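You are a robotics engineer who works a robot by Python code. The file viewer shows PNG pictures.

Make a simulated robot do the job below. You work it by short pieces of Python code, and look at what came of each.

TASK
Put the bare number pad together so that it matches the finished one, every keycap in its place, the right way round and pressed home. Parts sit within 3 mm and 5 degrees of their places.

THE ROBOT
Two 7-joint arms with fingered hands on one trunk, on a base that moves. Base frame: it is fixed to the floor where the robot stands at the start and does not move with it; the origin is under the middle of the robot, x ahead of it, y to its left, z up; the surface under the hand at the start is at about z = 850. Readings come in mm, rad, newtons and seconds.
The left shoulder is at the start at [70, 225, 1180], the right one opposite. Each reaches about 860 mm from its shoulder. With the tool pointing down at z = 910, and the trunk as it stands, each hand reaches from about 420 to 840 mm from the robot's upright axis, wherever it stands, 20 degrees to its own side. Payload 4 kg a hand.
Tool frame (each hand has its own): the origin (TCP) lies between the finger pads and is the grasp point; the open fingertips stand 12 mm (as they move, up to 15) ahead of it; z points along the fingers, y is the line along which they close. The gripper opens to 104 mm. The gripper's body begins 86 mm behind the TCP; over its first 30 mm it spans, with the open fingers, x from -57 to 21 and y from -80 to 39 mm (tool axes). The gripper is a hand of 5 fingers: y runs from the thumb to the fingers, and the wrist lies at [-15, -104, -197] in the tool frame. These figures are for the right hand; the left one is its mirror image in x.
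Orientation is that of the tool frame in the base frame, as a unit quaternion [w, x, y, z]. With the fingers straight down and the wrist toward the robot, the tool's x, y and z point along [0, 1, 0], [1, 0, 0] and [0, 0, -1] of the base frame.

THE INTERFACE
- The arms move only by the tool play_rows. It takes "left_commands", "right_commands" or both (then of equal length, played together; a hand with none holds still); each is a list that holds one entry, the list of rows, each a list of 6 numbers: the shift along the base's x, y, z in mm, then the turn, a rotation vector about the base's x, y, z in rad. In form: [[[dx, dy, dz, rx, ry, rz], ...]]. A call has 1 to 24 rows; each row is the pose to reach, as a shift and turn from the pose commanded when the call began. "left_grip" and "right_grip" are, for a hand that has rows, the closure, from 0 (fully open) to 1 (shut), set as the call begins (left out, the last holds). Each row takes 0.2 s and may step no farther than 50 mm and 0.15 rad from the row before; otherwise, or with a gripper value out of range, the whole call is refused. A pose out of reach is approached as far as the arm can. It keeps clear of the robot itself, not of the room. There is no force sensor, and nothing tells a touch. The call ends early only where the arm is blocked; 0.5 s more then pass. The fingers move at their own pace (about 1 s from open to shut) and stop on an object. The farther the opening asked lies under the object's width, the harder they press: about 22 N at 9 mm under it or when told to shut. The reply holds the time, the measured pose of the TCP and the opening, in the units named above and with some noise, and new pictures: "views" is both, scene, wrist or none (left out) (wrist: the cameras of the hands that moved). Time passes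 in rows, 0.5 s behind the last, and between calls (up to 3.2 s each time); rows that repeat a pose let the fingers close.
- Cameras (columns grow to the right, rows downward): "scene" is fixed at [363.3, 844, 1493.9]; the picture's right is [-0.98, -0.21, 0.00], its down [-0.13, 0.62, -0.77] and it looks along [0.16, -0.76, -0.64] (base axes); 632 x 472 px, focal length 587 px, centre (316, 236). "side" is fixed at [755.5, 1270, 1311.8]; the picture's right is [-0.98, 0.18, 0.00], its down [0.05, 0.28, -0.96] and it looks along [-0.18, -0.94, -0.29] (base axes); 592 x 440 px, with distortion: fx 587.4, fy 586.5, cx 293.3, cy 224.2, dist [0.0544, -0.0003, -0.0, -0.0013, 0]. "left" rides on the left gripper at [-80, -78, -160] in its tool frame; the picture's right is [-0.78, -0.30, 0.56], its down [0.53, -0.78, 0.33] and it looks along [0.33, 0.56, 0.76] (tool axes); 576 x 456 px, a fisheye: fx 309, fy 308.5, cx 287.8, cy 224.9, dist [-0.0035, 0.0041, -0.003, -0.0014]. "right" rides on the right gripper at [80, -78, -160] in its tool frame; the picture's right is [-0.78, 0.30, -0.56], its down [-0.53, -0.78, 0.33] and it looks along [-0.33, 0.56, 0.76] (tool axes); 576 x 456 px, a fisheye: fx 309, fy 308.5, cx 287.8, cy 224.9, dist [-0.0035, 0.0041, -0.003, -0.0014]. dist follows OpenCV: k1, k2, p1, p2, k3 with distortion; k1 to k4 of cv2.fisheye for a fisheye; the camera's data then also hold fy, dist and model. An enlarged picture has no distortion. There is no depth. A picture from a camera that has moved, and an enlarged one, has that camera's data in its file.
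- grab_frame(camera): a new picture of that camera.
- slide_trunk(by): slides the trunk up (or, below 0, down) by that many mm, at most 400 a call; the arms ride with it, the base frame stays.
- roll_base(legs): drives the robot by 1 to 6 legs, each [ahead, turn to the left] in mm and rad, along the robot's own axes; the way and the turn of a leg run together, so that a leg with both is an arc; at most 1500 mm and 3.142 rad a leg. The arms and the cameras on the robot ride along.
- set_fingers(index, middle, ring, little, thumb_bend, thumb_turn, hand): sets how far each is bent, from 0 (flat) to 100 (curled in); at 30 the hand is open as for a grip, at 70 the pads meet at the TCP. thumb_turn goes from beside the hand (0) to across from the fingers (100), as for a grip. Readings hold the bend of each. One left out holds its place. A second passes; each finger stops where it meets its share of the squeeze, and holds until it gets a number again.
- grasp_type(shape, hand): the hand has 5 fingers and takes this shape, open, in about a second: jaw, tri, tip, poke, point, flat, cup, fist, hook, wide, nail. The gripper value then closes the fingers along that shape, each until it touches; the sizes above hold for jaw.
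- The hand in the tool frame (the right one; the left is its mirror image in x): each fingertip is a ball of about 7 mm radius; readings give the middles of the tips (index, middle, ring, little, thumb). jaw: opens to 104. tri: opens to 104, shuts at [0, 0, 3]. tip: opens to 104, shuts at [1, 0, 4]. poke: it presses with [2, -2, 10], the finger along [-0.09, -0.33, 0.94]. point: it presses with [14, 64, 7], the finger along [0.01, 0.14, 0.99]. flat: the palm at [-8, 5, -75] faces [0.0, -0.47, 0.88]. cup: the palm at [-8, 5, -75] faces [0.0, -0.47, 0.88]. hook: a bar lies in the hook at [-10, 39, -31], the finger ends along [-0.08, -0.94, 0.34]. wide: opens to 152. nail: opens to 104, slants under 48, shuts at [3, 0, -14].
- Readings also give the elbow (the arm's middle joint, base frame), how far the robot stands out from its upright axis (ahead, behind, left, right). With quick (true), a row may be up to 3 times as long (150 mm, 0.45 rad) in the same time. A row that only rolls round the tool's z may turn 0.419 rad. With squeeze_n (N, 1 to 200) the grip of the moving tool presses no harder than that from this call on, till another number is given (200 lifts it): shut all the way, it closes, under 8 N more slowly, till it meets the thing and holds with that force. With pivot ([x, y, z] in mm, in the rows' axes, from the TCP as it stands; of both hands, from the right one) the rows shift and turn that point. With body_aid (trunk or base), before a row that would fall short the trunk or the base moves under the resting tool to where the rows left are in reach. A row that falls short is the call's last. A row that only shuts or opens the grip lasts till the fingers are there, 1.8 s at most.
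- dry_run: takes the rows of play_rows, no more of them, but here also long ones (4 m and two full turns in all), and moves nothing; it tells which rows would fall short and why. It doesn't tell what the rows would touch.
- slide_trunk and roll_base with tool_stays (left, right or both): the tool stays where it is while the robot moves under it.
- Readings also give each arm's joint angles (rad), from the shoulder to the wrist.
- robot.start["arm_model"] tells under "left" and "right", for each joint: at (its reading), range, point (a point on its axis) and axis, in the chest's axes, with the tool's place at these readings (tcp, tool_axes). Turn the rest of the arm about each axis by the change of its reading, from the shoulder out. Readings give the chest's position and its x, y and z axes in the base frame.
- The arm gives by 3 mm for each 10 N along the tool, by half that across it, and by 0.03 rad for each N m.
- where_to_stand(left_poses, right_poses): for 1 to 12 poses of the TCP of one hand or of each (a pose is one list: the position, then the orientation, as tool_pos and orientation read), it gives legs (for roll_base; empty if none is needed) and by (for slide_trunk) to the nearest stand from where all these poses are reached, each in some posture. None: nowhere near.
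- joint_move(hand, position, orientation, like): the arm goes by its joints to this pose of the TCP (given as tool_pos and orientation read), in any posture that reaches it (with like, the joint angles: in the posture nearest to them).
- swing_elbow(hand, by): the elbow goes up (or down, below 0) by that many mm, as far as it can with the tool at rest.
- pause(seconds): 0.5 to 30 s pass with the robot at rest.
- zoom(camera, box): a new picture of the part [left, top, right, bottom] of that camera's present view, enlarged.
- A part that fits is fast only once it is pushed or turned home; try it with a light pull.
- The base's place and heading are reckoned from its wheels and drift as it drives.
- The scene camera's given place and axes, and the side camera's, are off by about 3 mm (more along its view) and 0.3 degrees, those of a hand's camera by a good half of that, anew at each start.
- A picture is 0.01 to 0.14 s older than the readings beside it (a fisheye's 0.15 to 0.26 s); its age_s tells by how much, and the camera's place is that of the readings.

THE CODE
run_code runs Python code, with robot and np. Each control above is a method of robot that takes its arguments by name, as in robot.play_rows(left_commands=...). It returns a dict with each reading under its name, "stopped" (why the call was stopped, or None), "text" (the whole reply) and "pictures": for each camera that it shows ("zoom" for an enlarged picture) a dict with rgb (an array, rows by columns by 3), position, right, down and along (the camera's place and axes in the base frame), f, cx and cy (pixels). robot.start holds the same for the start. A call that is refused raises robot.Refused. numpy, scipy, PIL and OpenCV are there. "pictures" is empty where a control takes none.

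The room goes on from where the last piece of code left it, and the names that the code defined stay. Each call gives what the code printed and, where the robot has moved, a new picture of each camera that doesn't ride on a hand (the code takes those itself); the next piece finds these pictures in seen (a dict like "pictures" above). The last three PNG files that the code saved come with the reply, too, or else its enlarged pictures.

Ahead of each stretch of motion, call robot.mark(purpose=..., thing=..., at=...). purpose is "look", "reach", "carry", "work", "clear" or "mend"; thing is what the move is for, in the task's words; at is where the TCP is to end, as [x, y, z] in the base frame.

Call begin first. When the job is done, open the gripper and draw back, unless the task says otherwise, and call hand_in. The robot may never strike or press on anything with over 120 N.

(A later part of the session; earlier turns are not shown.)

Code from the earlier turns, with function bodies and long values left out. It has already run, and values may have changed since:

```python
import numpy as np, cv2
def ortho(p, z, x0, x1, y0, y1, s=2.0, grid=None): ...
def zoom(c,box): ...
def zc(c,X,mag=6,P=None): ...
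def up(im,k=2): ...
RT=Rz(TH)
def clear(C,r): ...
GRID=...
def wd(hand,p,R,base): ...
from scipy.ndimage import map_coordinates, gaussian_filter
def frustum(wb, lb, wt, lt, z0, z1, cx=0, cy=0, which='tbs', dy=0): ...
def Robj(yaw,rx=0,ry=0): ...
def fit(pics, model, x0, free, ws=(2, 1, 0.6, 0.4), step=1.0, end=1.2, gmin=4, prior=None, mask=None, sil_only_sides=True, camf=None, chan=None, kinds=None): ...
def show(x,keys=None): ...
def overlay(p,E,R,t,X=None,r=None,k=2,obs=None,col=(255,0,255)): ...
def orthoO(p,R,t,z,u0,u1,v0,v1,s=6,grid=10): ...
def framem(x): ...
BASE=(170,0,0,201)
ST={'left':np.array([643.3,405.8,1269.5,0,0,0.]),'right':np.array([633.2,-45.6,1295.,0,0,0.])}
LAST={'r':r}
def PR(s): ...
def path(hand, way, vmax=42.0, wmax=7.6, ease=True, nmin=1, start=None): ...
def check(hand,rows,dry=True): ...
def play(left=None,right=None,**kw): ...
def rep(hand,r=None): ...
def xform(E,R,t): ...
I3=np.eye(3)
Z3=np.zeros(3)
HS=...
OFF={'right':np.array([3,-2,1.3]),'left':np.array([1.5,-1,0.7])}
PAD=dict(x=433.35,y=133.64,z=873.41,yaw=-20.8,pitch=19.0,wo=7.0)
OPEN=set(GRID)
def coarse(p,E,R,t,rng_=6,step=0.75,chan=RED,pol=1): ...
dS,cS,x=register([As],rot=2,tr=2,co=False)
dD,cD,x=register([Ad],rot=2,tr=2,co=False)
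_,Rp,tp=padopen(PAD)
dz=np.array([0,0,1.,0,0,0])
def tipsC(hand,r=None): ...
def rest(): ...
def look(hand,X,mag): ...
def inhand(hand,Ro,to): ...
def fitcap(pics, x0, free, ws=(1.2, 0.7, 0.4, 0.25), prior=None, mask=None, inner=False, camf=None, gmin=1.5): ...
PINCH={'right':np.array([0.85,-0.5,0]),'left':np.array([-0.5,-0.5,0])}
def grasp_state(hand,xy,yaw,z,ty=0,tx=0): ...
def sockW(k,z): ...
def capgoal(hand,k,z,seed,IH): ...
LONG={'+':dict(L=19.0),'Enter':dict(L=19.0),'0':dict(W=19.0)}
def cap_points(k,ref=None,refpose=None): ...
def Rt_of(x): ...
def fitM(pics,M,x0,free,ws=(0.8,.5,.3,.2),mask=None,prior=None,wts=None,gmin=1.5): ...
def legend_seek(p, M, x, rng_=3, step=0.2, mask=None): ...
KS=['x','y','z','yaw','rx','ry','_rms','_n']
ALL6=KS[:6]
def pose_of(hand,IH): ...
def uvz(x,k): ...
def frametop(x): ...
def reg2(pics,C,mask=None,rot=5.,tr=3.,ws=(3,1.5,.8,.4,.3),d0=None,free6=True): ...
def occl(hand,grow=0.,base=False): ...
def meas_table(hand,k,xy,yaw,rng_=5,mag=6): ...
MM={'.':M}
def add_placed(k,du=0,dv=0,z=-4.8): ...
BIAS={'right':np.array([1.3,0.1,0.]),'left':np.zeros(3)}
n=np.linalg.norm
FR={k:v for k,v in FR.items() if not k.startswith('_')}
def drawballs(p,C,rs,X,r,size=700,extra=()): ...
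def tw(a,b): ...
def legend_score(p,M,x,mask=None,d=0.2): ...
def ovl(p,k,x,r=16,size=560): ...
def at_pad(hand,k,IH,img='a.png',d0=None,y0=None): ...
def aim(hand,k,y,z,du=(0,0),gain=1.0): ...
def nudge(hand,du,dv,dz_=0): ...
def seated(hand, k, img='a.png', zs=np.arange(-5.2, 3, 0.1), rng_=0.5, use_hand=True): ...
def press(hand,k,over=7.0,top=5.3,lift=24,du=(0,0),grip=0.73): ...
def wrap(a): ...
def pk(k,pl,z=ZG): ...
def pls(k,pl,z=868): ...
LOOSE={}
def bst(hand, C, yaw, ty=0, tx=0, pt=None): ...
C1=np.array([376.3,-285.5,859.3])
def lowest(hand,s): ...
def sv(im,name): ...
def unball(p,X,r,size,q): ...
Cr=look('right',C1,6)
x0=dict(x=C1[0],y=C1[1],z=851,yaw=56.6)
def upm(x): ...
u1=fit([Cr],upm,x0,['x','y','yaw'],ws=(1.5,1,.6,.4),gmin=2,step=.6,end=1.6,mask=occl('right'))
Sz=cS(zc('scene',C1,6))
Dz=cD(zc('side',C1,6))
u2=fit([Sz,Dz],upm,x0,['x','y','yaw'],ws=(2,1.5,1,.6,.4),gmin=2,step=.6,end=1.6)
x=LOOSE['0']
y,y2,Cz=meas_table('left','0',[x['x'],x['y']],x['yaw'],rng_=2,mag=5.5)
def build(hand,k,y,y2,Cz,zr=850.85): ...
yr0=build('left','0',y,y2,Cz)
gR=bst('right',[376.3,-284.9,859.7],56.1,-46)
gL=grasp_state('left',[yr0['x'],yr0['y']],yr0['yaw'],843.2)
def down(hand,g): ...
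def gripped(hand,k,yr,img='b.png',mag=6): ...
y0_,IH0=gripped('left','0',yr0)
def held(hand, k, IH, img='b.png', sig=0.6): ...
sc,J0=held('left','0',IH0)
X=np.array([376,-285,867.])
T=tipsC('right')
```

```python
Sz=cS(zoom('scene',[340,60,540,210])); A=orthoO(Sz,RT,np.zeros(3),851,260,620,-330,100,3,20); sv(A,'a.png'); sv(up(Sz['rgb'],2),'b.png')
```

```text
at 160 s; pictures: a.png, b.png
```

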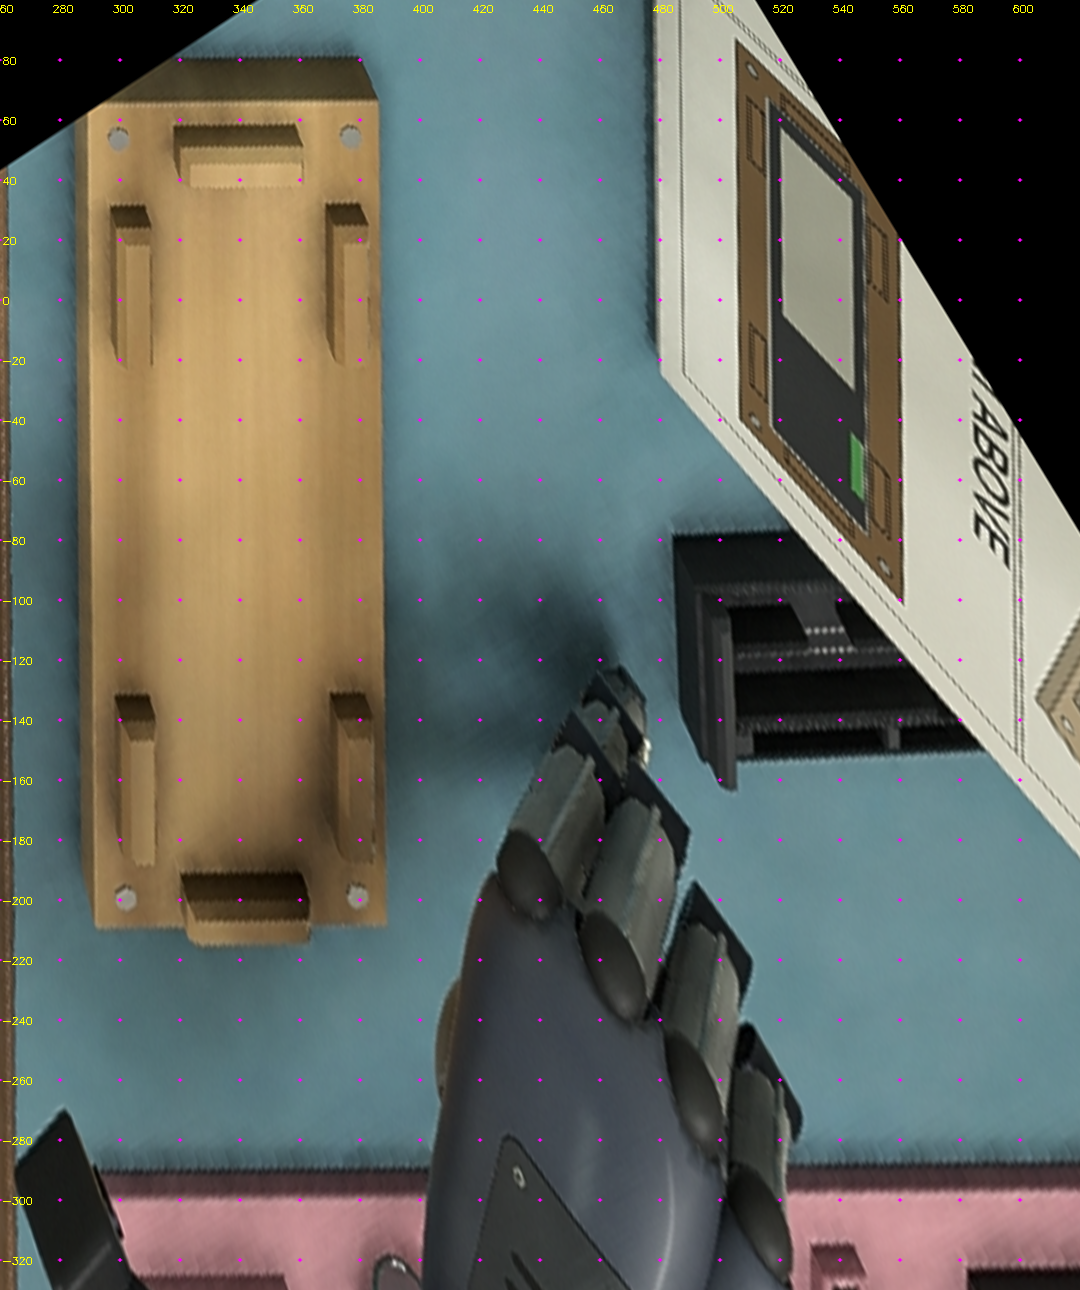

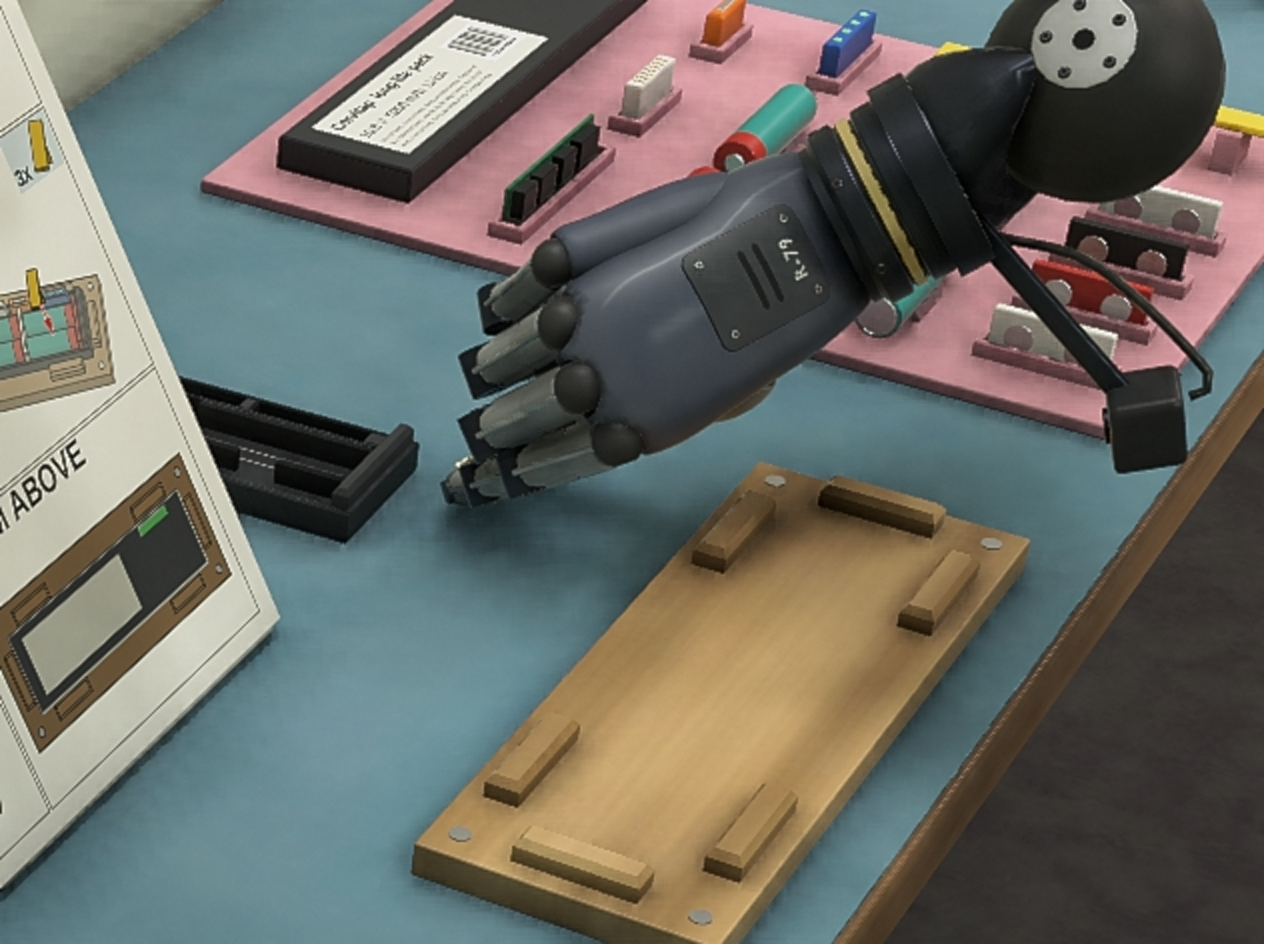

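```python
def to_pad(hand,k,IH,pyaw,zrel=3.0,via=(),vmax=22,hi=12,lead=True):
    hv=capgoal(hand,k,PAD['z']+zrel,[pyaw,0,0],IH); hv[:3]-=BIAS[hand]; s=ST[hand]; zc_=PAD['z']+hi+IH[1][2]+OFF[hand][2]; zc_=max(zc_,hv[2]+6)
    w=[np.r_[v[:2],v[2] or zc_,v[3],hv[4:]*0.5] for v in via]; first=w[0] if w else hv
    if lead: w=[np.r_[s[:2]+min(0.15,25/n(first[:2]-s[:2]))*(first[:2]-s[:2]),s[2]+0.75*((first[2] if w else zc_)-s[2]),s[3]+0.05*(first[3]-s[3]),s[4:]]]+w
    rows=np.vstack([path(hand,w+[np.r_[hv[:2],zc_,hv[3:]]],vmax=vmax),[np.r_[hv[:2],(zc_+2*hv[2])/3,hv[3:]],hv]]); return rows
IH0=(J0[0],J0[1]*0.5+IH0[1]*0.5)
rl=to_pad('left','0',IH0,-21); print(check('left',rl)); print(rl[[0,1,2,3,-3,-2,-1]].round(1))
FS=np.r_[tw(455,-195),851+9.9]; f1=bst('right',FS,60,33)
rr=np.vstack([path('right',[bst('right',np.r_[tw(455,-175),867],58,-15),f1+4*dz],wmax=7,nmin=len(rl)-1),[f1]]); print(check('right',rr)); print(lowest('right',f1))
if len(rl)<len(rr): rl=np.vstack([to_pad('left','0',IH0,-21,vmax=20)])
print(len(rl),len(rr))
```

```text
rows 13 sign 115 wall 358 wrist 316..361 | every row is in reach
[[454.1 334.  861.6   1.    0.    0. ]
 [450.2 320.4 871.2   0.3   0.    0. ]
 [444.8 301.1 873.8  -1.    0.   -0. ]
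 [439.4 281.7 875.2  -3.    0.1  -0.2]
 [406.7 164.9 877.9 -20.2   1.3  -1.8]
 [406.7 164.9 872.  -20.2   1.3  -1.8]
 [406.7 164.9 869.1 -20.2   1.3  -1.8]]
rows 15 sign 77 wall 116 wrist 358..486 | every row is in reach
[(0, 2, [459.0, -173.0]), (12, 2, [453.0, -212.0]), (1, 20, [470.0, -159.0]), (5, 22, [509.0, -165.0]), (6, 23, [531.0, -174.0])]
14 15
at 160 s; pictures: scene, side
```

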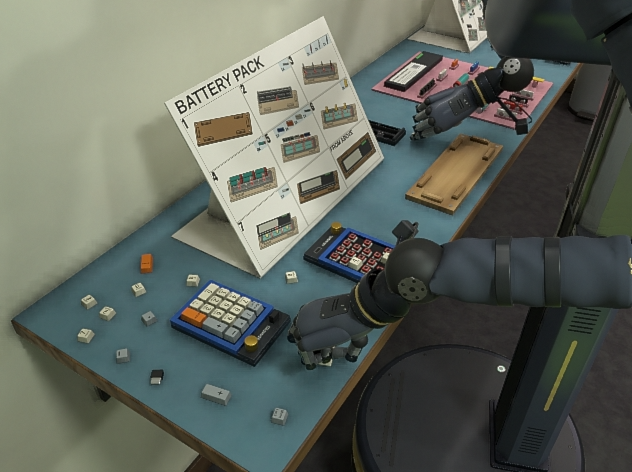

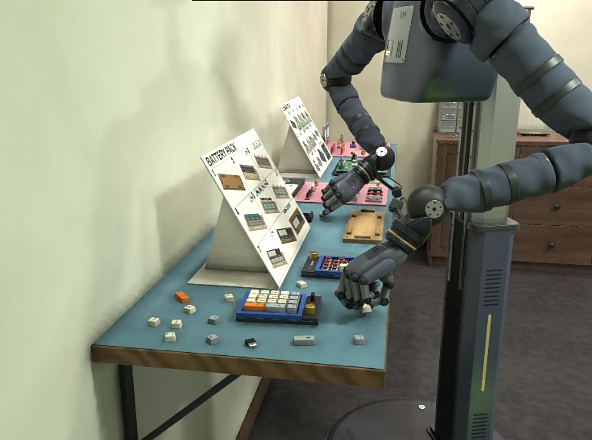

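```python
robot.mark(purpose='carry',thing='keycap 0 and keycap 1',at=[float(v) for v in rl[-1][:3]])
play(left=rl,right=rr); rest(); rep('left'); rep('right')
X=FS; T=tipsC('right')
sv(np.hstack([drawballs(p,T[[0,4]],[7,7.4],X,26,size=640) for p in (look('right',X,6),cS(zc('scene',X,6)),cD(zc('side',X,6)))]),'b.png')
ya,yb,pics=at_pad('left','0',IH0,d0=np.zeros(6))
```

```text
t 166.2 left cmd [406.7 164.9 869.1 -20.2   1.3  -1.8] err [-2.  -0.4  1.2] rot [-0.03  0.15  0.18] w 12.2 tips [-2.5, 12.4, -13.9] [-1.9, -16.3, -14.7] chest z 1382.2 q [-0.806, 0.278, -0.215, 2.21, 0.016, -0.691, -0.007]
t 166.2 right cmd [ 358.6 -349.5  861.6   60.    33.     0. ] err [ 0.5 -1.1  1.6] rot [ 0.02  0.11 -0.24] w 7.3 tips [1.3, 12.2, 4.9] [0.7, -15.6, 3.1] chest z 1382.2 q [-0.459, 1.122, -0.325, 1.552, -1.091, 1.052, 1.815]
reg [-1.85 -1.12  0.65  0.97 -3.95  6.45] {'s': 354, 'f': 409, 'l': 152} 0.086
hand   34 {'yaw': -20.02, 'rx': 2.51, 'ry': 1.23, '_rms': 0.04, '_n': [346]} [ 1.35 -1.03  2.91]
stereo 20 -0.8 0.1 [ 1.72 -1.36  3.55]
at 166 s; pictures: scene, side, b.png, a.png
```

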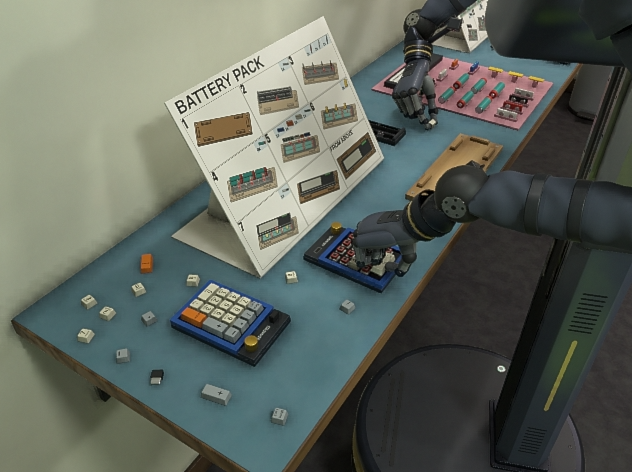

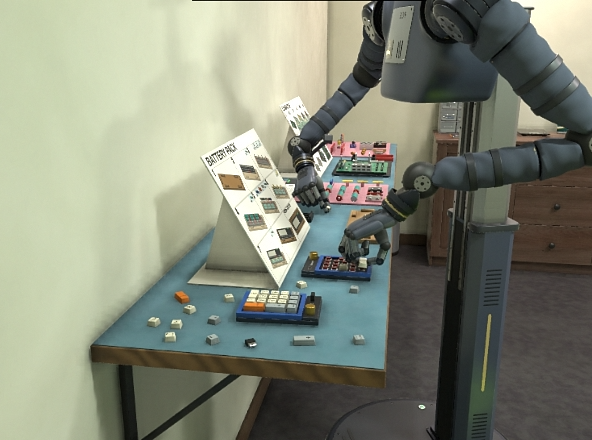

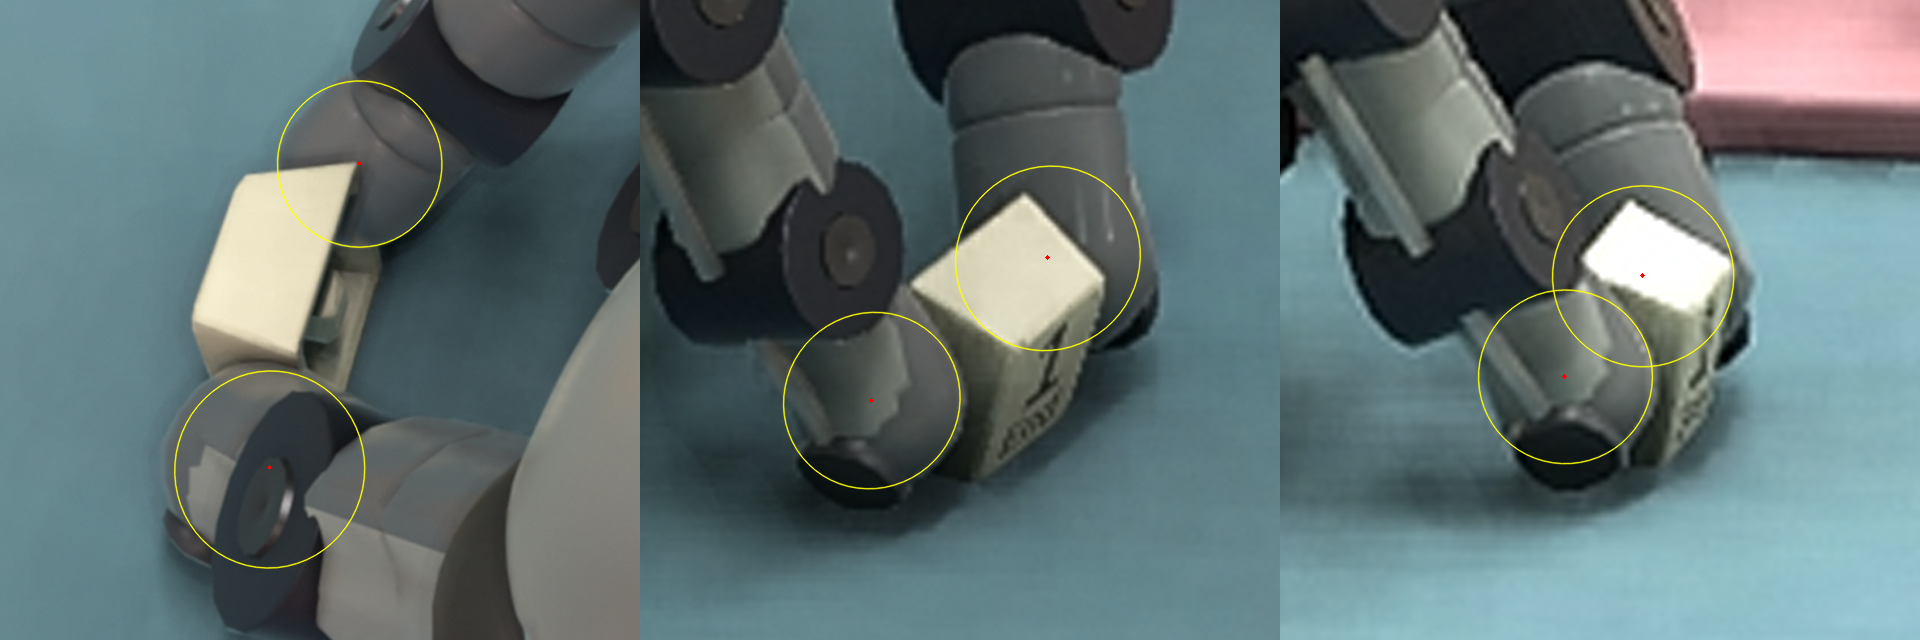

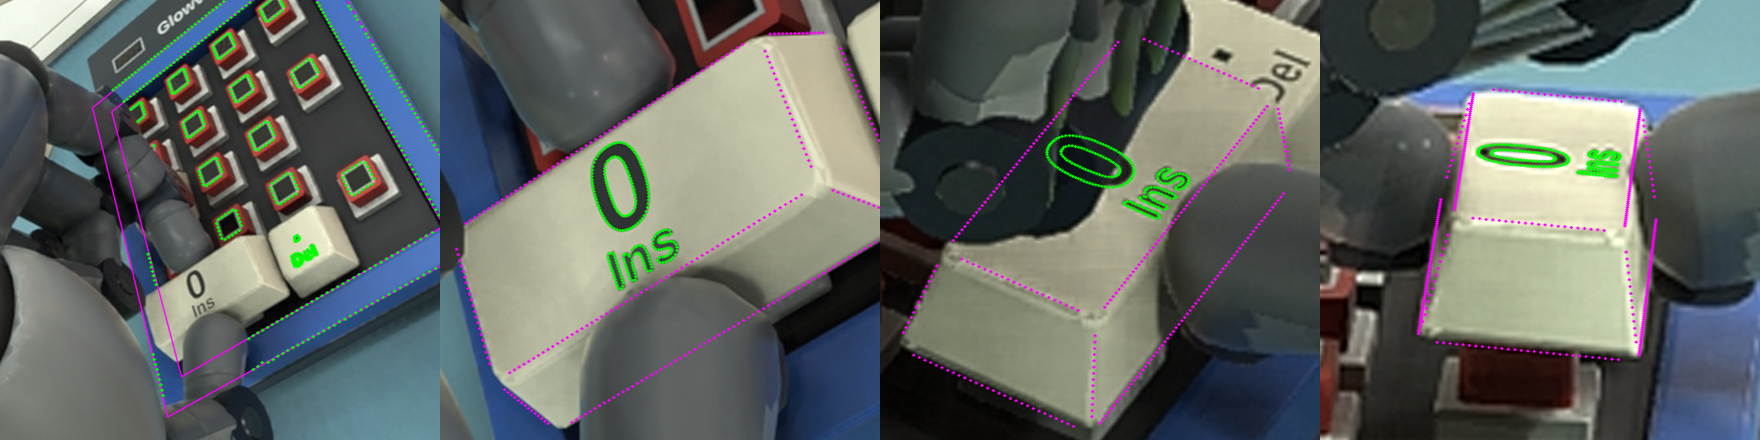

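```python
def depth_seek(pc,ps,M,x,rng_=3.0):
    t=np.array([x['x'],x['y'],x['z']+10]); v=t-pc['position']; v/=n(v); ss=np.arange(-rng_,rng_+.01,0.1); aa=np.arange(-0.7,0.71,0.1); tot=np.zeros(len(ss)); info=[]
    for p2 in ps:
        u=t-p2['position']; u/=n(u); l=np.cross(u,v); l/=n(l)
        Sx=np.array([[legend_score(p2,M,dict(x,**dict(zip('xyz',t-[0,0,10]+s*v+a*l))))[0] for a in aa] for s in ss])
        i,j=np.unravel_index(Sx.argmax(),Sx.shape); info.append((round(float(Sx.max())),round(float(ss[i]),1),round(float(aa[j]),1)))
        if Sx.max()>9: tot+=gaussian_filter(np.maximum(Sx.max(1),0),1.0)**2/30
    s=ss[tot.argmax()] if tot.max()>0 else None
    return (x if s is None else dict(x,**dict(zip('xyz',t-[0,0,10]+s*v)))),info,s
def at_pad(hand,k,IH,img='a.png',d0=None,y0=None):
    M=MM[k]; y0=y0 or pose_of(hand,IH); X=np.array([y0['x'],y0['y'],y0['z']+5]); mk=occl(hand)
    Ch=look(hand,X,6 if k not in LONG else 5.5); Ph=look(hand,(X+tp)/2-[0,0,4],2.2); Pm=look(hand,X-[0,0,6],3.6)
    d,cR,cnt,rms,obs=reg2([Ph,Pm],X,mask=mk,d0=d0); print('reg',d.round(2),cnt,round(rms,3)); LAST['d']=d
    pc=cR(Ch); y1,sc=legend_seek(pc,M,y0,rng_=4); ya=fitM([pc],M,y1,ALL6,mask=mk); print('hand  ',round(float(sc)),show(ya,KS[3:]),uvz(ya,k))
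    Sz=cS(zc('scene',X,6)); Dz=cD(zc('side',X,6))
    yb,info,s=depth_seek(pc,[Sz,Dz],M,ya); print('stereo',info,uvz(yb,k))
    a=overlay(cR(Ph),xform(*frametop(FR)),I3,Z3,X=(X+tp)/2,r=60,obs=obs[0])
    sv(np.hstack([a]+[ovl(p,k,yb,18 if k not in LONG else 24,440) for p in (pc,Sz,Dz)]),img)
    return ya,yb,(pc,Sz,Dz)
yb,info,s=depth_seek(pics[0],pics[1:],MM['0'],ya); print(info,uvz(yb,'0'))
g,J=aim('left','0',yb,0.8,gain=0.7); print((g-ST['left']).round(2))
play(left=[g+2*dz,g]); rest(); rep('left'); ya,yb,pics=at_pad('left','0',J,d0=LAST['d'])
```

```text
[(20, -0.8, 0.1), (19, -0.8, 0.1)] [ 1.71 -1.39  3.53]
[ 1.76  1.02 -2.91 -0.81 -0.87  1.75]
t 167.5 left cmd [408.4 165.9 866.2 -21.    0.4  -0.1] err [-1.3 -0.3  2.2] rot [-0.32 -0.46  0.24] w 12.5 tips [-2.5, 12.4, -13.9] [-3.4, -15.6, -13.5] chest z 1382.2 q [-0.778, 0.307, -0.218, 2.203, 0.059, -0.726, -0.007]
reg [ -1.48  -0.35   1.03  -2.59 -11.12   6.4 ] {'s': 344, 'f': 420, 'l': 154} 0.09
hand   36 {'yaw': -21.45, 'rx': 2.29, 'ry': -0.9, '_rms': 0.03, '_n': [288]} [-0.26 -0.31  1.75]
stereo [(24, 0.6, 0.1), (21, 0.7, -0.0)] [-0.53 -0.05  1.27]
at 167 s; pictures: scene, side, a.png
```

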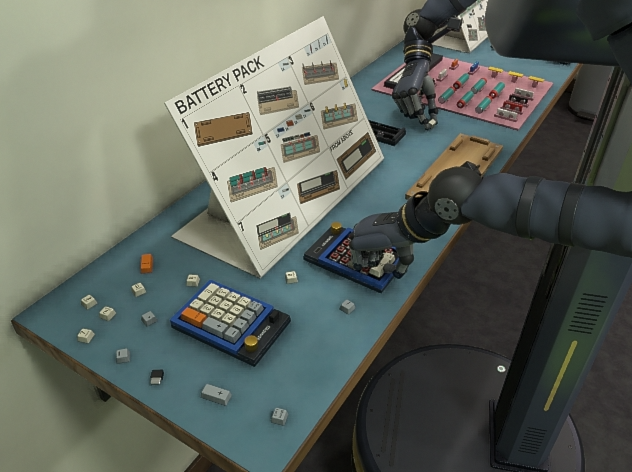

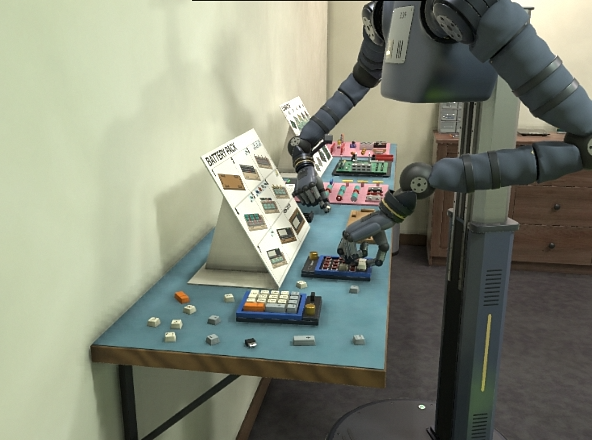

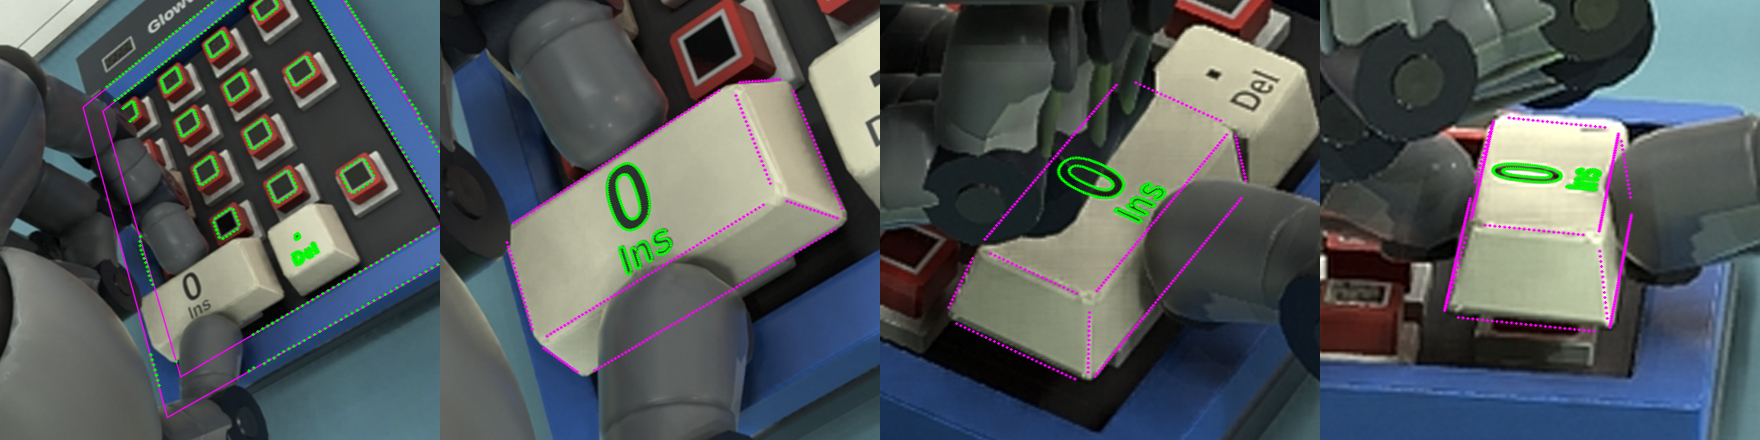

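```python
def seated(hand,k,img='a.png',zs=np.arange(-5.4,3,0.1),rng_=0.5,use_hand=True):
    M=MM[k]; X=sockW(k,PAD['z']+2); mk=occl(hand); Sz=cS(zc('scene',X,6)); Dz=cD(zc('side',X,6)); ps=[Sz,Dz]
    if use_hand:
        Ch=look(hand,X,6 if k not in LONG else 5.5); Ph=look(hand,(X+tp)/2-[0,0,4],2.2); Pm=look(hand,X-[0,0,3],3.6)
        d,cR,cnt,rms,obs=reg2([Ph,Pm],X,mask=mk,d0=LAST.get('d')); ps=[cR(Ch)]+ps; print('reg',d.round(2),cnt,round(rms,3)); LAST['d']=d
    best=None
    for z in zs:
        for a in np.arange(-rng_,rng_+.01,0.25):
            for b in np.arange(-rng_,rng_+.01,0.25):
                t=sockW(k,PAD['z']+z)+Rp@[a,b,0]; x=dict(x=t[0],y=t[1],z=t[2],yaw=PAD['yaw'],rx=0,ry=0); sc=[legend_score(p,M,x)[0] for p in ps]
                tot=sum(sc)-2*(a*a+b*b)
                if best is None or tot>best[0]: best=(tot,x,sc)
    x=best[1]; print('legend',np.round(best[2]),uvz(x,k))
    sv(np.hstack([ovl(p,k,x,22 if k not in LONG else 28,520) for p in ps]),img); return x,ps
def release(hand,k,grip=0.81,sq=200):
    robot.mark(purpose='clear',thing='keycap '+k,at=[float(v) for v in ST[hand][:3]])
    play(**{hand:[ST[hand]],hand+'_grip':grip},squeeze_n=sq); rest(); rep(hand); return seated(hand,k)
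J=inhand('left',*Rt_of(yb)); play(left=[nudge('left',0.55,0.05)]); rest(); ya,yb,pics=at_pad('left','0',J,d0=LAST['d'],img='b.png')
if n(uvz(yb,'0')[:2])<0.55: x,ps=release('left','0')
```

```text
reg [ -1.39   0.19   1.04  -2.42 -11.17   6.61] {'s': 342, 'f': 421, 'l': 153} 0.095
hand   39 {'yaw': -21.4, 'rx': 2.3, 'ry': -0.89, '_rms': 0.03, '_n': [283]} [-0.1  -0.55  2.  ]
stereo [(24, 0.9, 0.1), (21, 1.0, 0.1)] [-0.54 -0.12  1.21]
at 168 s; pictures: scene, side, b.png
```

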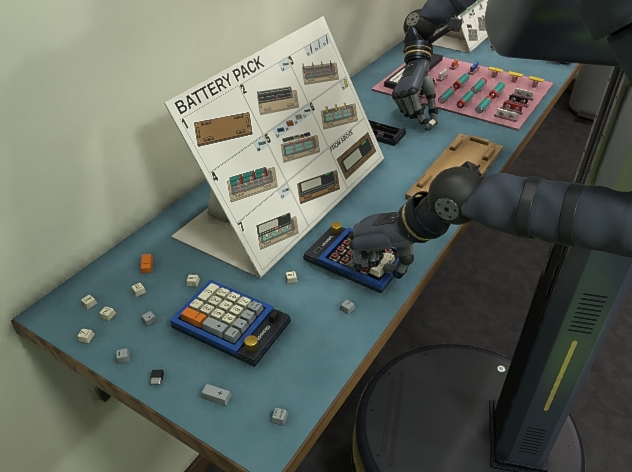

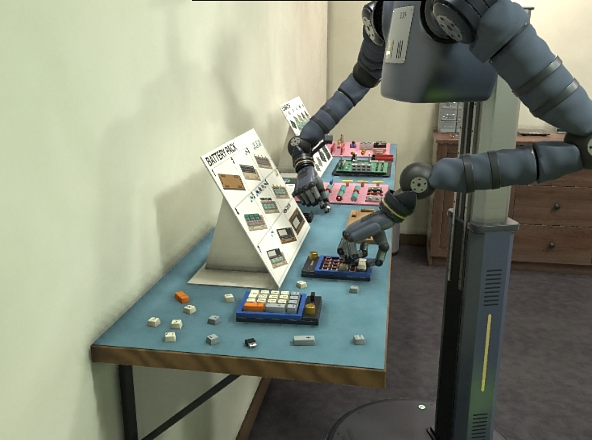

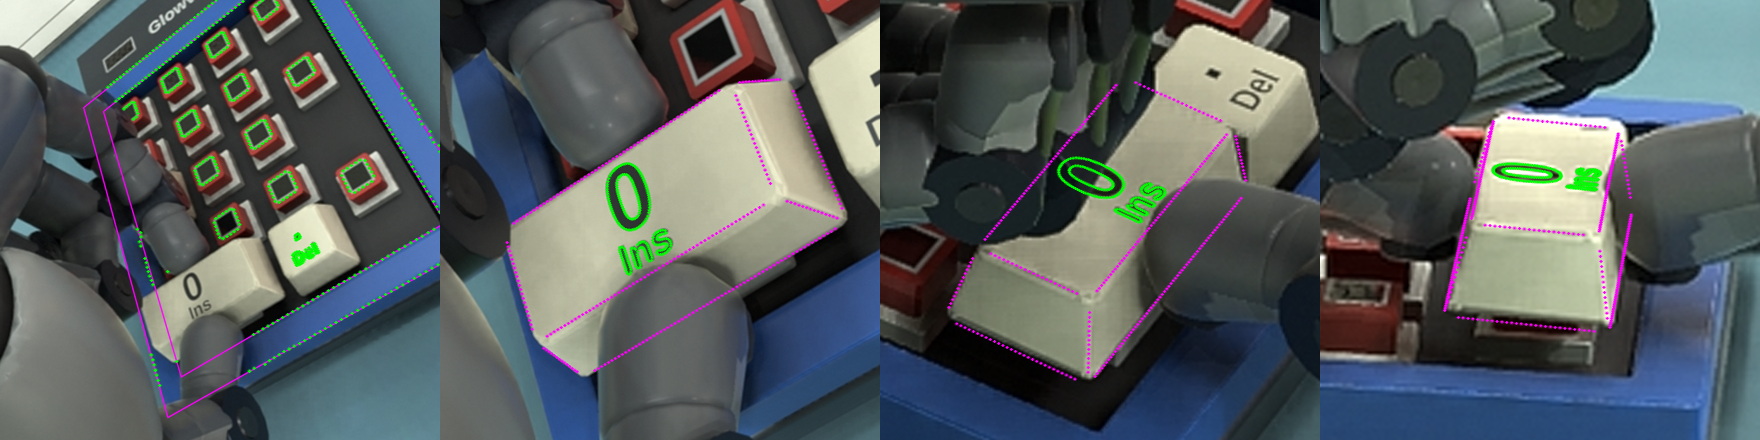

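```python
x,ps=release('left','0')
```

```text
t 169.9 left cmd [408.3 165.4 866.2 -21.    0.4  -0.1] err [-0.5  0.3  1.3] rot [-0.45 -0.27  0.24] w 19.2 tips [-3.2, 16.2, -14.6] [-3.6, -19.5, -15.3] chest z 1382.2 q [-0.778, 0.307, -0.218, 2.201, 0.059, -0.726, -0.007]
reg [ -1.85   0.27   0.59  -1.79 -10.95   6.75] {'s': 347, 'f': 451, 'l': 154} 0.087
legend [40. 24. 21.] [ 0.   0.  -5.2]
at 170 s; pictures: scene, side, a.png
```

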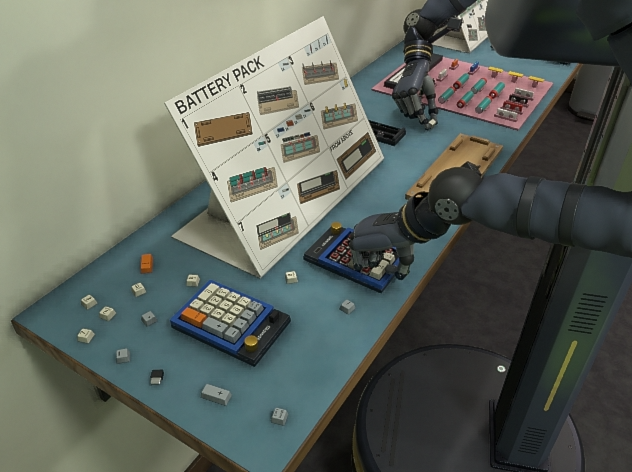

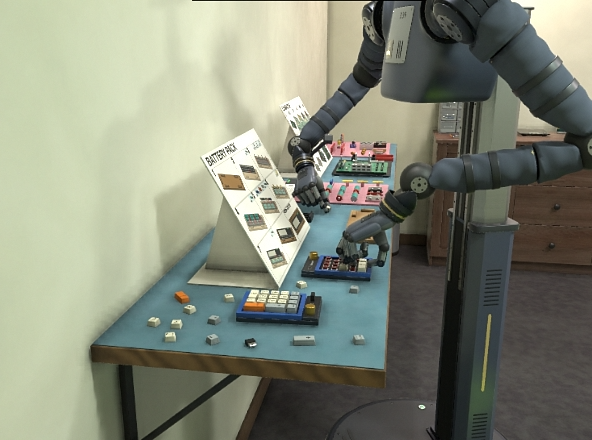

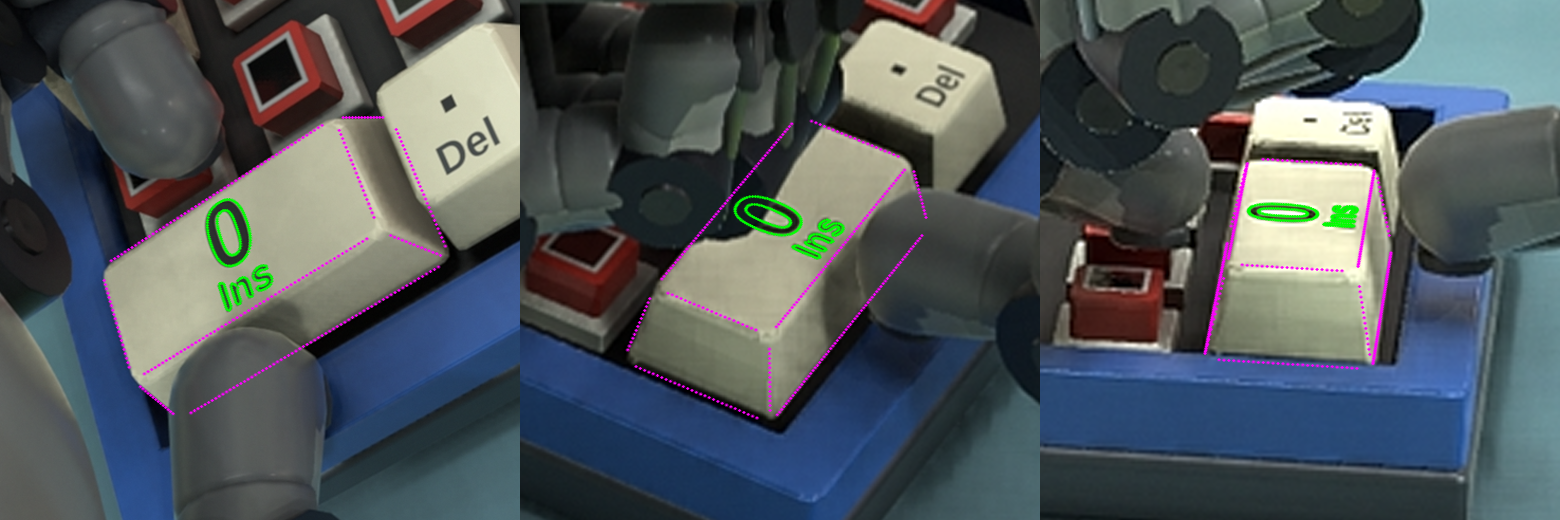

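```python
Fz=cS(zc('scene',[615,302,875],4.6)); Fd=cD(zc('side',[615,302,870],4.4))
ff=dict(FR,x=612,y=307,yaw=162.8); s_,dx_,dy_=coarse(Fz,*framem(ff),rng_=8,step=.5,chan=None); ff['x']+=dx_; ff['y']+=dy_
FF=fit([Fz,Fd],framem,ff,['x','y','yaw'],ws=(3,2,1,.6),gmin=2); FF={k:v for k,v in FF.items() if k[0]!='_'}; print(FF)
A=orthoO(Fz,Robj(FF['yaw']),np.array([FF['x'],FF['y'],869.8]),0,-70,70,-75,105,4,10)
Gz=cS(zc('scene',[670,414,855],6)); Gd=cD(zc('side',[670,414,855],6))
B=ortho(Gz,857,640,700,384,444,12,10)
sv(np.hstack([A,B]),'a.png'); sv(np.hstack([drawballs(p,[],[],[670,414,855],20,size=640) for p in (Gz,Gd)]),'b.png')
```

```text
{'x': np.float64(615.2825391303942), 'y': np.float64(302.3242002086745), 'z': np.float64(861.416447315632), 'yaw': np.float64(162.74365573738467), 'w': np.float64(95.70111892522411), 'l': np.float64(115.59325286915708), 'wi': np.float64(80.48790305508105), 'li': np.float64(99.59689703856583), 'h': 8.4}
at 170 s; pictures: a.png, b.png
```

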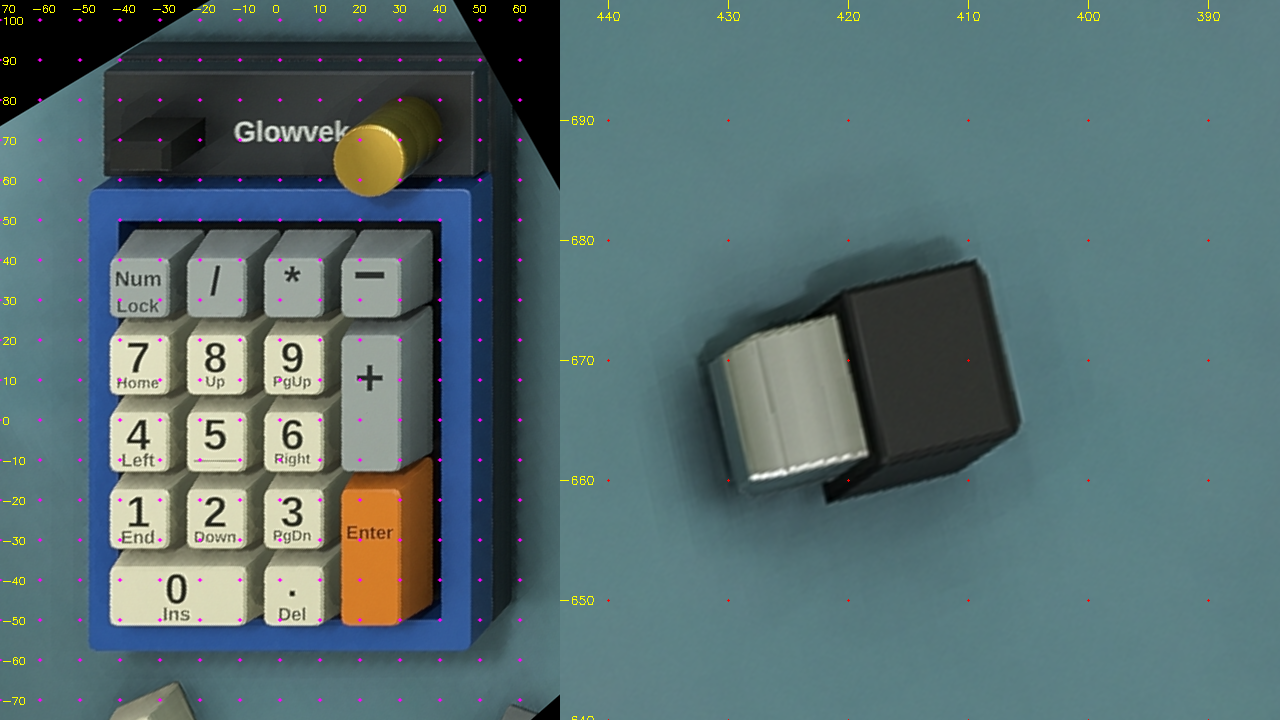

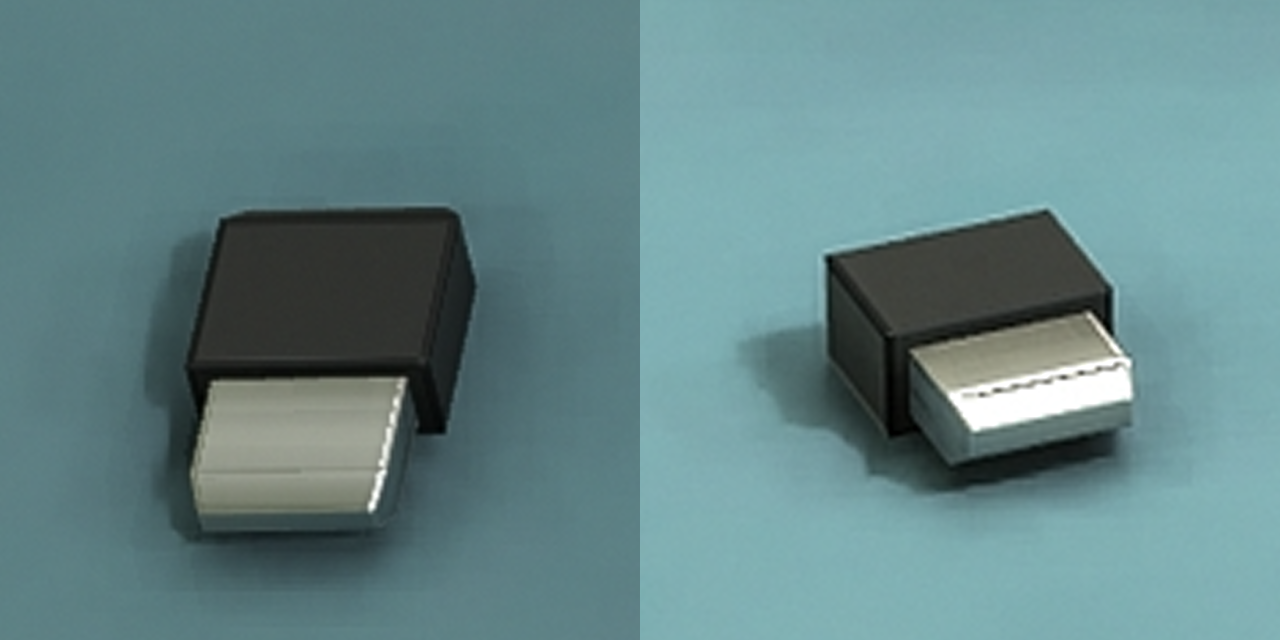

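```python
def hand_caps(hand,w=24,shape='nail'):
    h_=w/2+7.4; S_=[]
    def seg(a,b,ra,rb,m=5):
        for f in np.linspace(0,1,m): S_.append(np.r_[np.array(a,float)*(1-f)+np.array(b,float)*f,ra*(1-f)+rb*f])
    if shape=='nail':
        I=[-2.5,h_,-14.3]; ID=[-1.5,h_+16,-19.5]; IP=[-1,h_+32,-44]; T=[-2,-h_,-14.8]; TI=[6,-h_-25,-19]; TM=[4,-h_-25,-58]
        S_+= [np.r_[-2.5,h_,-10.5,5],np.r_[-2,-h_,-10.5,5]]
    else:
        I=[-.6,h_-1,3.7]; ID=[-1,h_+8,-13.5]; IP=[-3,h_+21,-38]; T=[-.5,-h_-1,3.2]; TI=[0,-h_-9,-17]; TM=[0,-h_-21,-48]
    seg(I,ID,7,8.5); seg(ID,IP,8.5,9.5); seg(IP,[-10,30,-88],9.5,12); seg(T,TI,7.5,9.5); seg(TI,TM,9.5,12.5); seg(TM,[0,-45,-95],13,24)
    for P_,D_,M_ in (([14,36,-33],[11,2,-32],[10,30,-90]),([30,26,-37],[26,-4,-40.5],[28,26,-88]),([46,15,-48],[40,-6.5,-51],[46,18,-86])): seg(P_,D_,9.5,8); seg(P_,M_,9.5,12)
    S_=np.array(S_); B_=HS[[8,9,10,11,15,16]].copy(); B_[:,0]*=-1; S_=np.vstack([S_,B_])
    if hand=='right': S_[:,0]*=-1
    return S_
def obstacles(skip=()):
    O={}
    for nm,(cx,cy,yw) in (('fin',(FF['x'],FF['y'],FF['yaw'])),('pad',(FR['x'],FR['y'],FR['yaw']))):
        R=Robj(yw); c=np.array([cx,cy,0]); O[nm+' frame']=(c,R,48,58,869.8); O[nm+' deck']=(c+R@[0,72,0],R,46.5,14,866.6); O[nm+' knob']=(c+R@[27,71.5,0],R,8.5,8.5,881)
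        O[nm+' keys']=(c,R,36.5,46,879.0 if nm=='fin' else 873.4)
        if nm=='fin': O['fin dongle']=(c+R@[-27,71.5,0],R,7.5,3.5,879)
    for k in GRID:
        if k not in OPEN: O['seated '+k]=(np.r_[sockW(k,0)[:2],0],Rp,7.2+LONG.get(k,{}).get('W',0)/2,7.2+LONG.get(k,{}).get('L',0)/2,878.9)
    for k,x in LOOSE.items():
        if k in OPEN: O[k]=(np.array([x['x'],x['y'],0]),Robj(x['yaw']),8.9+LONG.get(k,{}).get('W',0)/2,8.9+LONG.get(k,{}).get('L',0)/2,861.2)
    if DONGLE_LOOSE: O['dongle']=(np.array([667.5,419.5,0]),Robj(103),7.5,12,858)
    for nm,(a0,a1,b0,b1,h_) in dict(plate=(475,677,-13,402,854.5),tray=(486,721,-138,-70,873),wood=(285,384,-195,83,868)).items(): O[nm]=(np.r_[tw((a0+a1)/2,(b0+b1)/2),0],RT,(a1-a0)/2,(b1-b0)/2,h_)
    return {k:v for k,v in O.items() if k not in skip}
DONGLE_LOOSE=True
def room(hand,s,w=24,skip=(),shape='nail',O=None,top=4):
    H=hand_caps(hand,w,shape); p,R=PR(s); C=H[:,:3]@R.T+p-OFF[hand]; r_=H[:,3]; out={}
    for k,(c,Ro,hx,hy,zt) in (O or obstacles(skip)).items():
        q=(C-c)@Ro; e=np.stack([abs(q[:,0])-hx,abs(q[:,1])-hy,C[:,2]-zt],1); out[k]=float((n(np.maximum(e,0),axis=1)+np.minimum(e.max(1),0)-r_).min())
    out['sign'],out['wall']=clear(C,r_)
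    return sorted([(round(v,1),k) for k,v in out.items()])[:top] if top else out
def sweep(hand,rows,w=24,skip=(),shape='nail'):
    O=obstacles(skip); rows=np.vstack([ST[hand],rows]); best={}
    for i in range(len(rows)-1):
        for f in (0.34,0.67,1):
            for k,v in room(hand,rows[i]*(1-f)+rows[i+1]*f,w,shape=shape,O=O,top=0).items():
                if v<best.get(k,(1e9,))[0]: best[k]=(v,i)
    return sorted([(round(v[0],1),k,v[1]) for k,v in best.items()])[:4]
add_placed('0')
for k,x in LOOSE.items():
    if k not in OPEN: continue
    for pl in (69,-21,-111,-201):
        yw=wrap(pl+x['yaw']+20.8); w_=24 if k not in LONG or pl in(69,-111) else 43
        g=grasp_state('left',[x['x'],x['y']],yw,843.2); print(k,pl,round(yw),room('left',g,w_,skip=(k,),top=3),round(wd('left',*PR(g),BASE)))
```

```text
* 69 -127 [(16.7, 'fin frame'), (19.5, '2'), (21.4, '6')] 675
* -21 143 [(-1.1, 'fin frame'), (4.0, '6'), (4.7, 'fin keys')] 649
* -111 53 [(5.5, 'fin frame'), (17.2, 'fin keys'), (18.2, '-')] 529
* -201 -37 [(12.5, '6'), (12.6, 'fin frame'), (13.6, '2')] 560
- 69 115 [(15.0, '*'), (17.1, 'dongle'), (34.3, '2')] 622
- -21 25 [(18.3, 'dongle'), (33.2, '7'), (39.9, 'fin frame')] 533
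- -111 -65 [(18.7, '7'), (27.7, '*'), (30.6, '2')] 631
- -201 -155 [(18.5, '*'), (20.6, '7'), (28.2, 'fin frame')] 708
Num 69 -94 [(28.9, '+'), (38.7, 'fin deck'), (48.3, 'fin knob')] 542
Num -21 176 [(17.6, '+'), (48.7, 'fin deck'), (58.5, 'fin knob')] 527
Num -111 86 [(59.1, 'fin deck'), (63.5, '+'), (65.0, 'fin knob')] 425
Num -201 -4 [(22.4, '+'), (60.2, 'fin deck'), (70.6, 'fin knob')] 443
/ 69 -27 [(39.8, 'fin deck'), (40.9, '9'), (42.0, 'pad frame')] 368
/ -21 -117 [(2.8, 'pad frame'), (7.4, 'seated 0'), (10.3, 'pad keys')] 442
/ -111 153 [(14.3, 'seated 0'), (14.8, 'pad frame'), (17.6, 'pad keys')] 448
/ -201 63 [(1.6, 'pad frame'), (12.4, 'pad keys'), (12.5, 'seated 0')] 375
+ 69 -98 [(10.2, 'fin frame'), (13.2, 'fin deck'), (15.2, 'fin knob')] 588
+ -21 172 [(16.8, 'fin knob'), (18.2, 'dongle'), (19.8, 'fin deck')] 582
+ -111 82 [(9.1, 'fin deck'), (10.8, 'fin frame'), (18.9, 'fin knob')] 470
+ -201 -8 [(18.6, 'Num'), (20.5, 'dongle'), (52.9, 'fin deck')] 478
6 69 48 [(np.float64(-13.8), 'sign'), (9.4, '2'), (17.8, '3')] 557
6 -21 -42 [(4.3, '*'), (11.3, 'Enter'), (24.6, '3')] 584
6 -111 -132 [(8.0, '3'), (10.6, '2'), (10.8, 'Enter')] 703
6 -201 138 [(np.float64(-24.0), 'wall'), (2.5, 'Enter'), (11.0, '*')] 681
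8 69 97 [(np.float64(-40.2), 'sign'), (-4.6, 'fin keys'), (-0.8, 'fin frame')] 567
8 -21 7 [(-4.2, 'fin frame'), (np.float64(6.0), 'sign'), (7.3, 'fin keys')] 483
8 -111 -83 [(12.6, 'fin frame'), (23.4, 'fin keys'), (26.5, 'plate')] 578
8 -201 -173 [(2.6, 'fin frame'), (17.8, 'fin keys'), (19.2, 'Enter')] 649
2 69 169 [(np.float64(-40.0), 'wall'), (-7.1, '3'), (8.8, '*')] 731
2 -21 79 [(-4.8, '7'), (-2.4, '6'), (np.float64(-0.6), 'wall')] 612
2 -111 -11 [(-5.4, '3'), (12.3, '*'), (15.5, '7')] 579
2 -201 -101 [(-6.6, '7'), (8.8, '6'), (13.2, '3')] 704
3 69 -27 [(-7.1, '2'), (np.float64(9.7), 'wall'), (15.7, '7')] 622
3 -21 -117 [(np.float64(-4.5), 'wall'), (25.2, '6'), (25.5, '2')] 750
3 -111 153 [(np.float64(-77.7), 'wall'), (-5.9, '2'), (22.1, '6')] 751
3 -201 63 [(np.float64(-22.0), 'wall'), (12.8, '6'), (14.8, '2')] 623
7 69 88 [(-7.1, '2'), (np.float64(-2.2), 'wall'), (23.5, '-')] 635
7 -21 -2 [(6.7, '-'), (29.3, '2'), (41.9, '3')] 590
7 -111 -92 [(-4.3, '2'), (13.2, '3'), (48.1, '6')] 714
7 -201 178 [(np.float64(-30.9), 'wall'), (13.4, '2'), (18.4, '-')] 752
9 69 115 [(np.float64(-7.8), 'sign'), (10.1, 'pad deck'), (10.6, 'plate')] 490
9 -21 25 [(11.4, 'pad frame'), (np.float64(11.9), 'sign'), (12.7, 'plate')] 398
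9 -111 -65 [(np.float64(4.0), 'sign'), (10.3, 'plate'), (21.2, 'pad deck')] 441
9 -201 -155 [(np.float64(-0.3), 'sign'), (1.9, 'plate'), (3.6, 'pad frame')] 526
Enter 69 -158 [(np.float64(-54.3), 'wall'), (35.0, 'plate'), (41.5, '6')] 724
Enter -21 112 [(np.float64(-51.8), 'wall'), (-1.3, '6'), (24.3, 'plate')] 664
Enter -111 22 [(np.float64(-24.8), 'sign'), (19.4, '6'), (31.2, '8')] 552
Enter -201 -68 [(-7.1, '6'), (np.float64(20.7), 'wall'), (36.5, 'plate')] 622
at 170 s; pictures: none, as the robot has not moved
```

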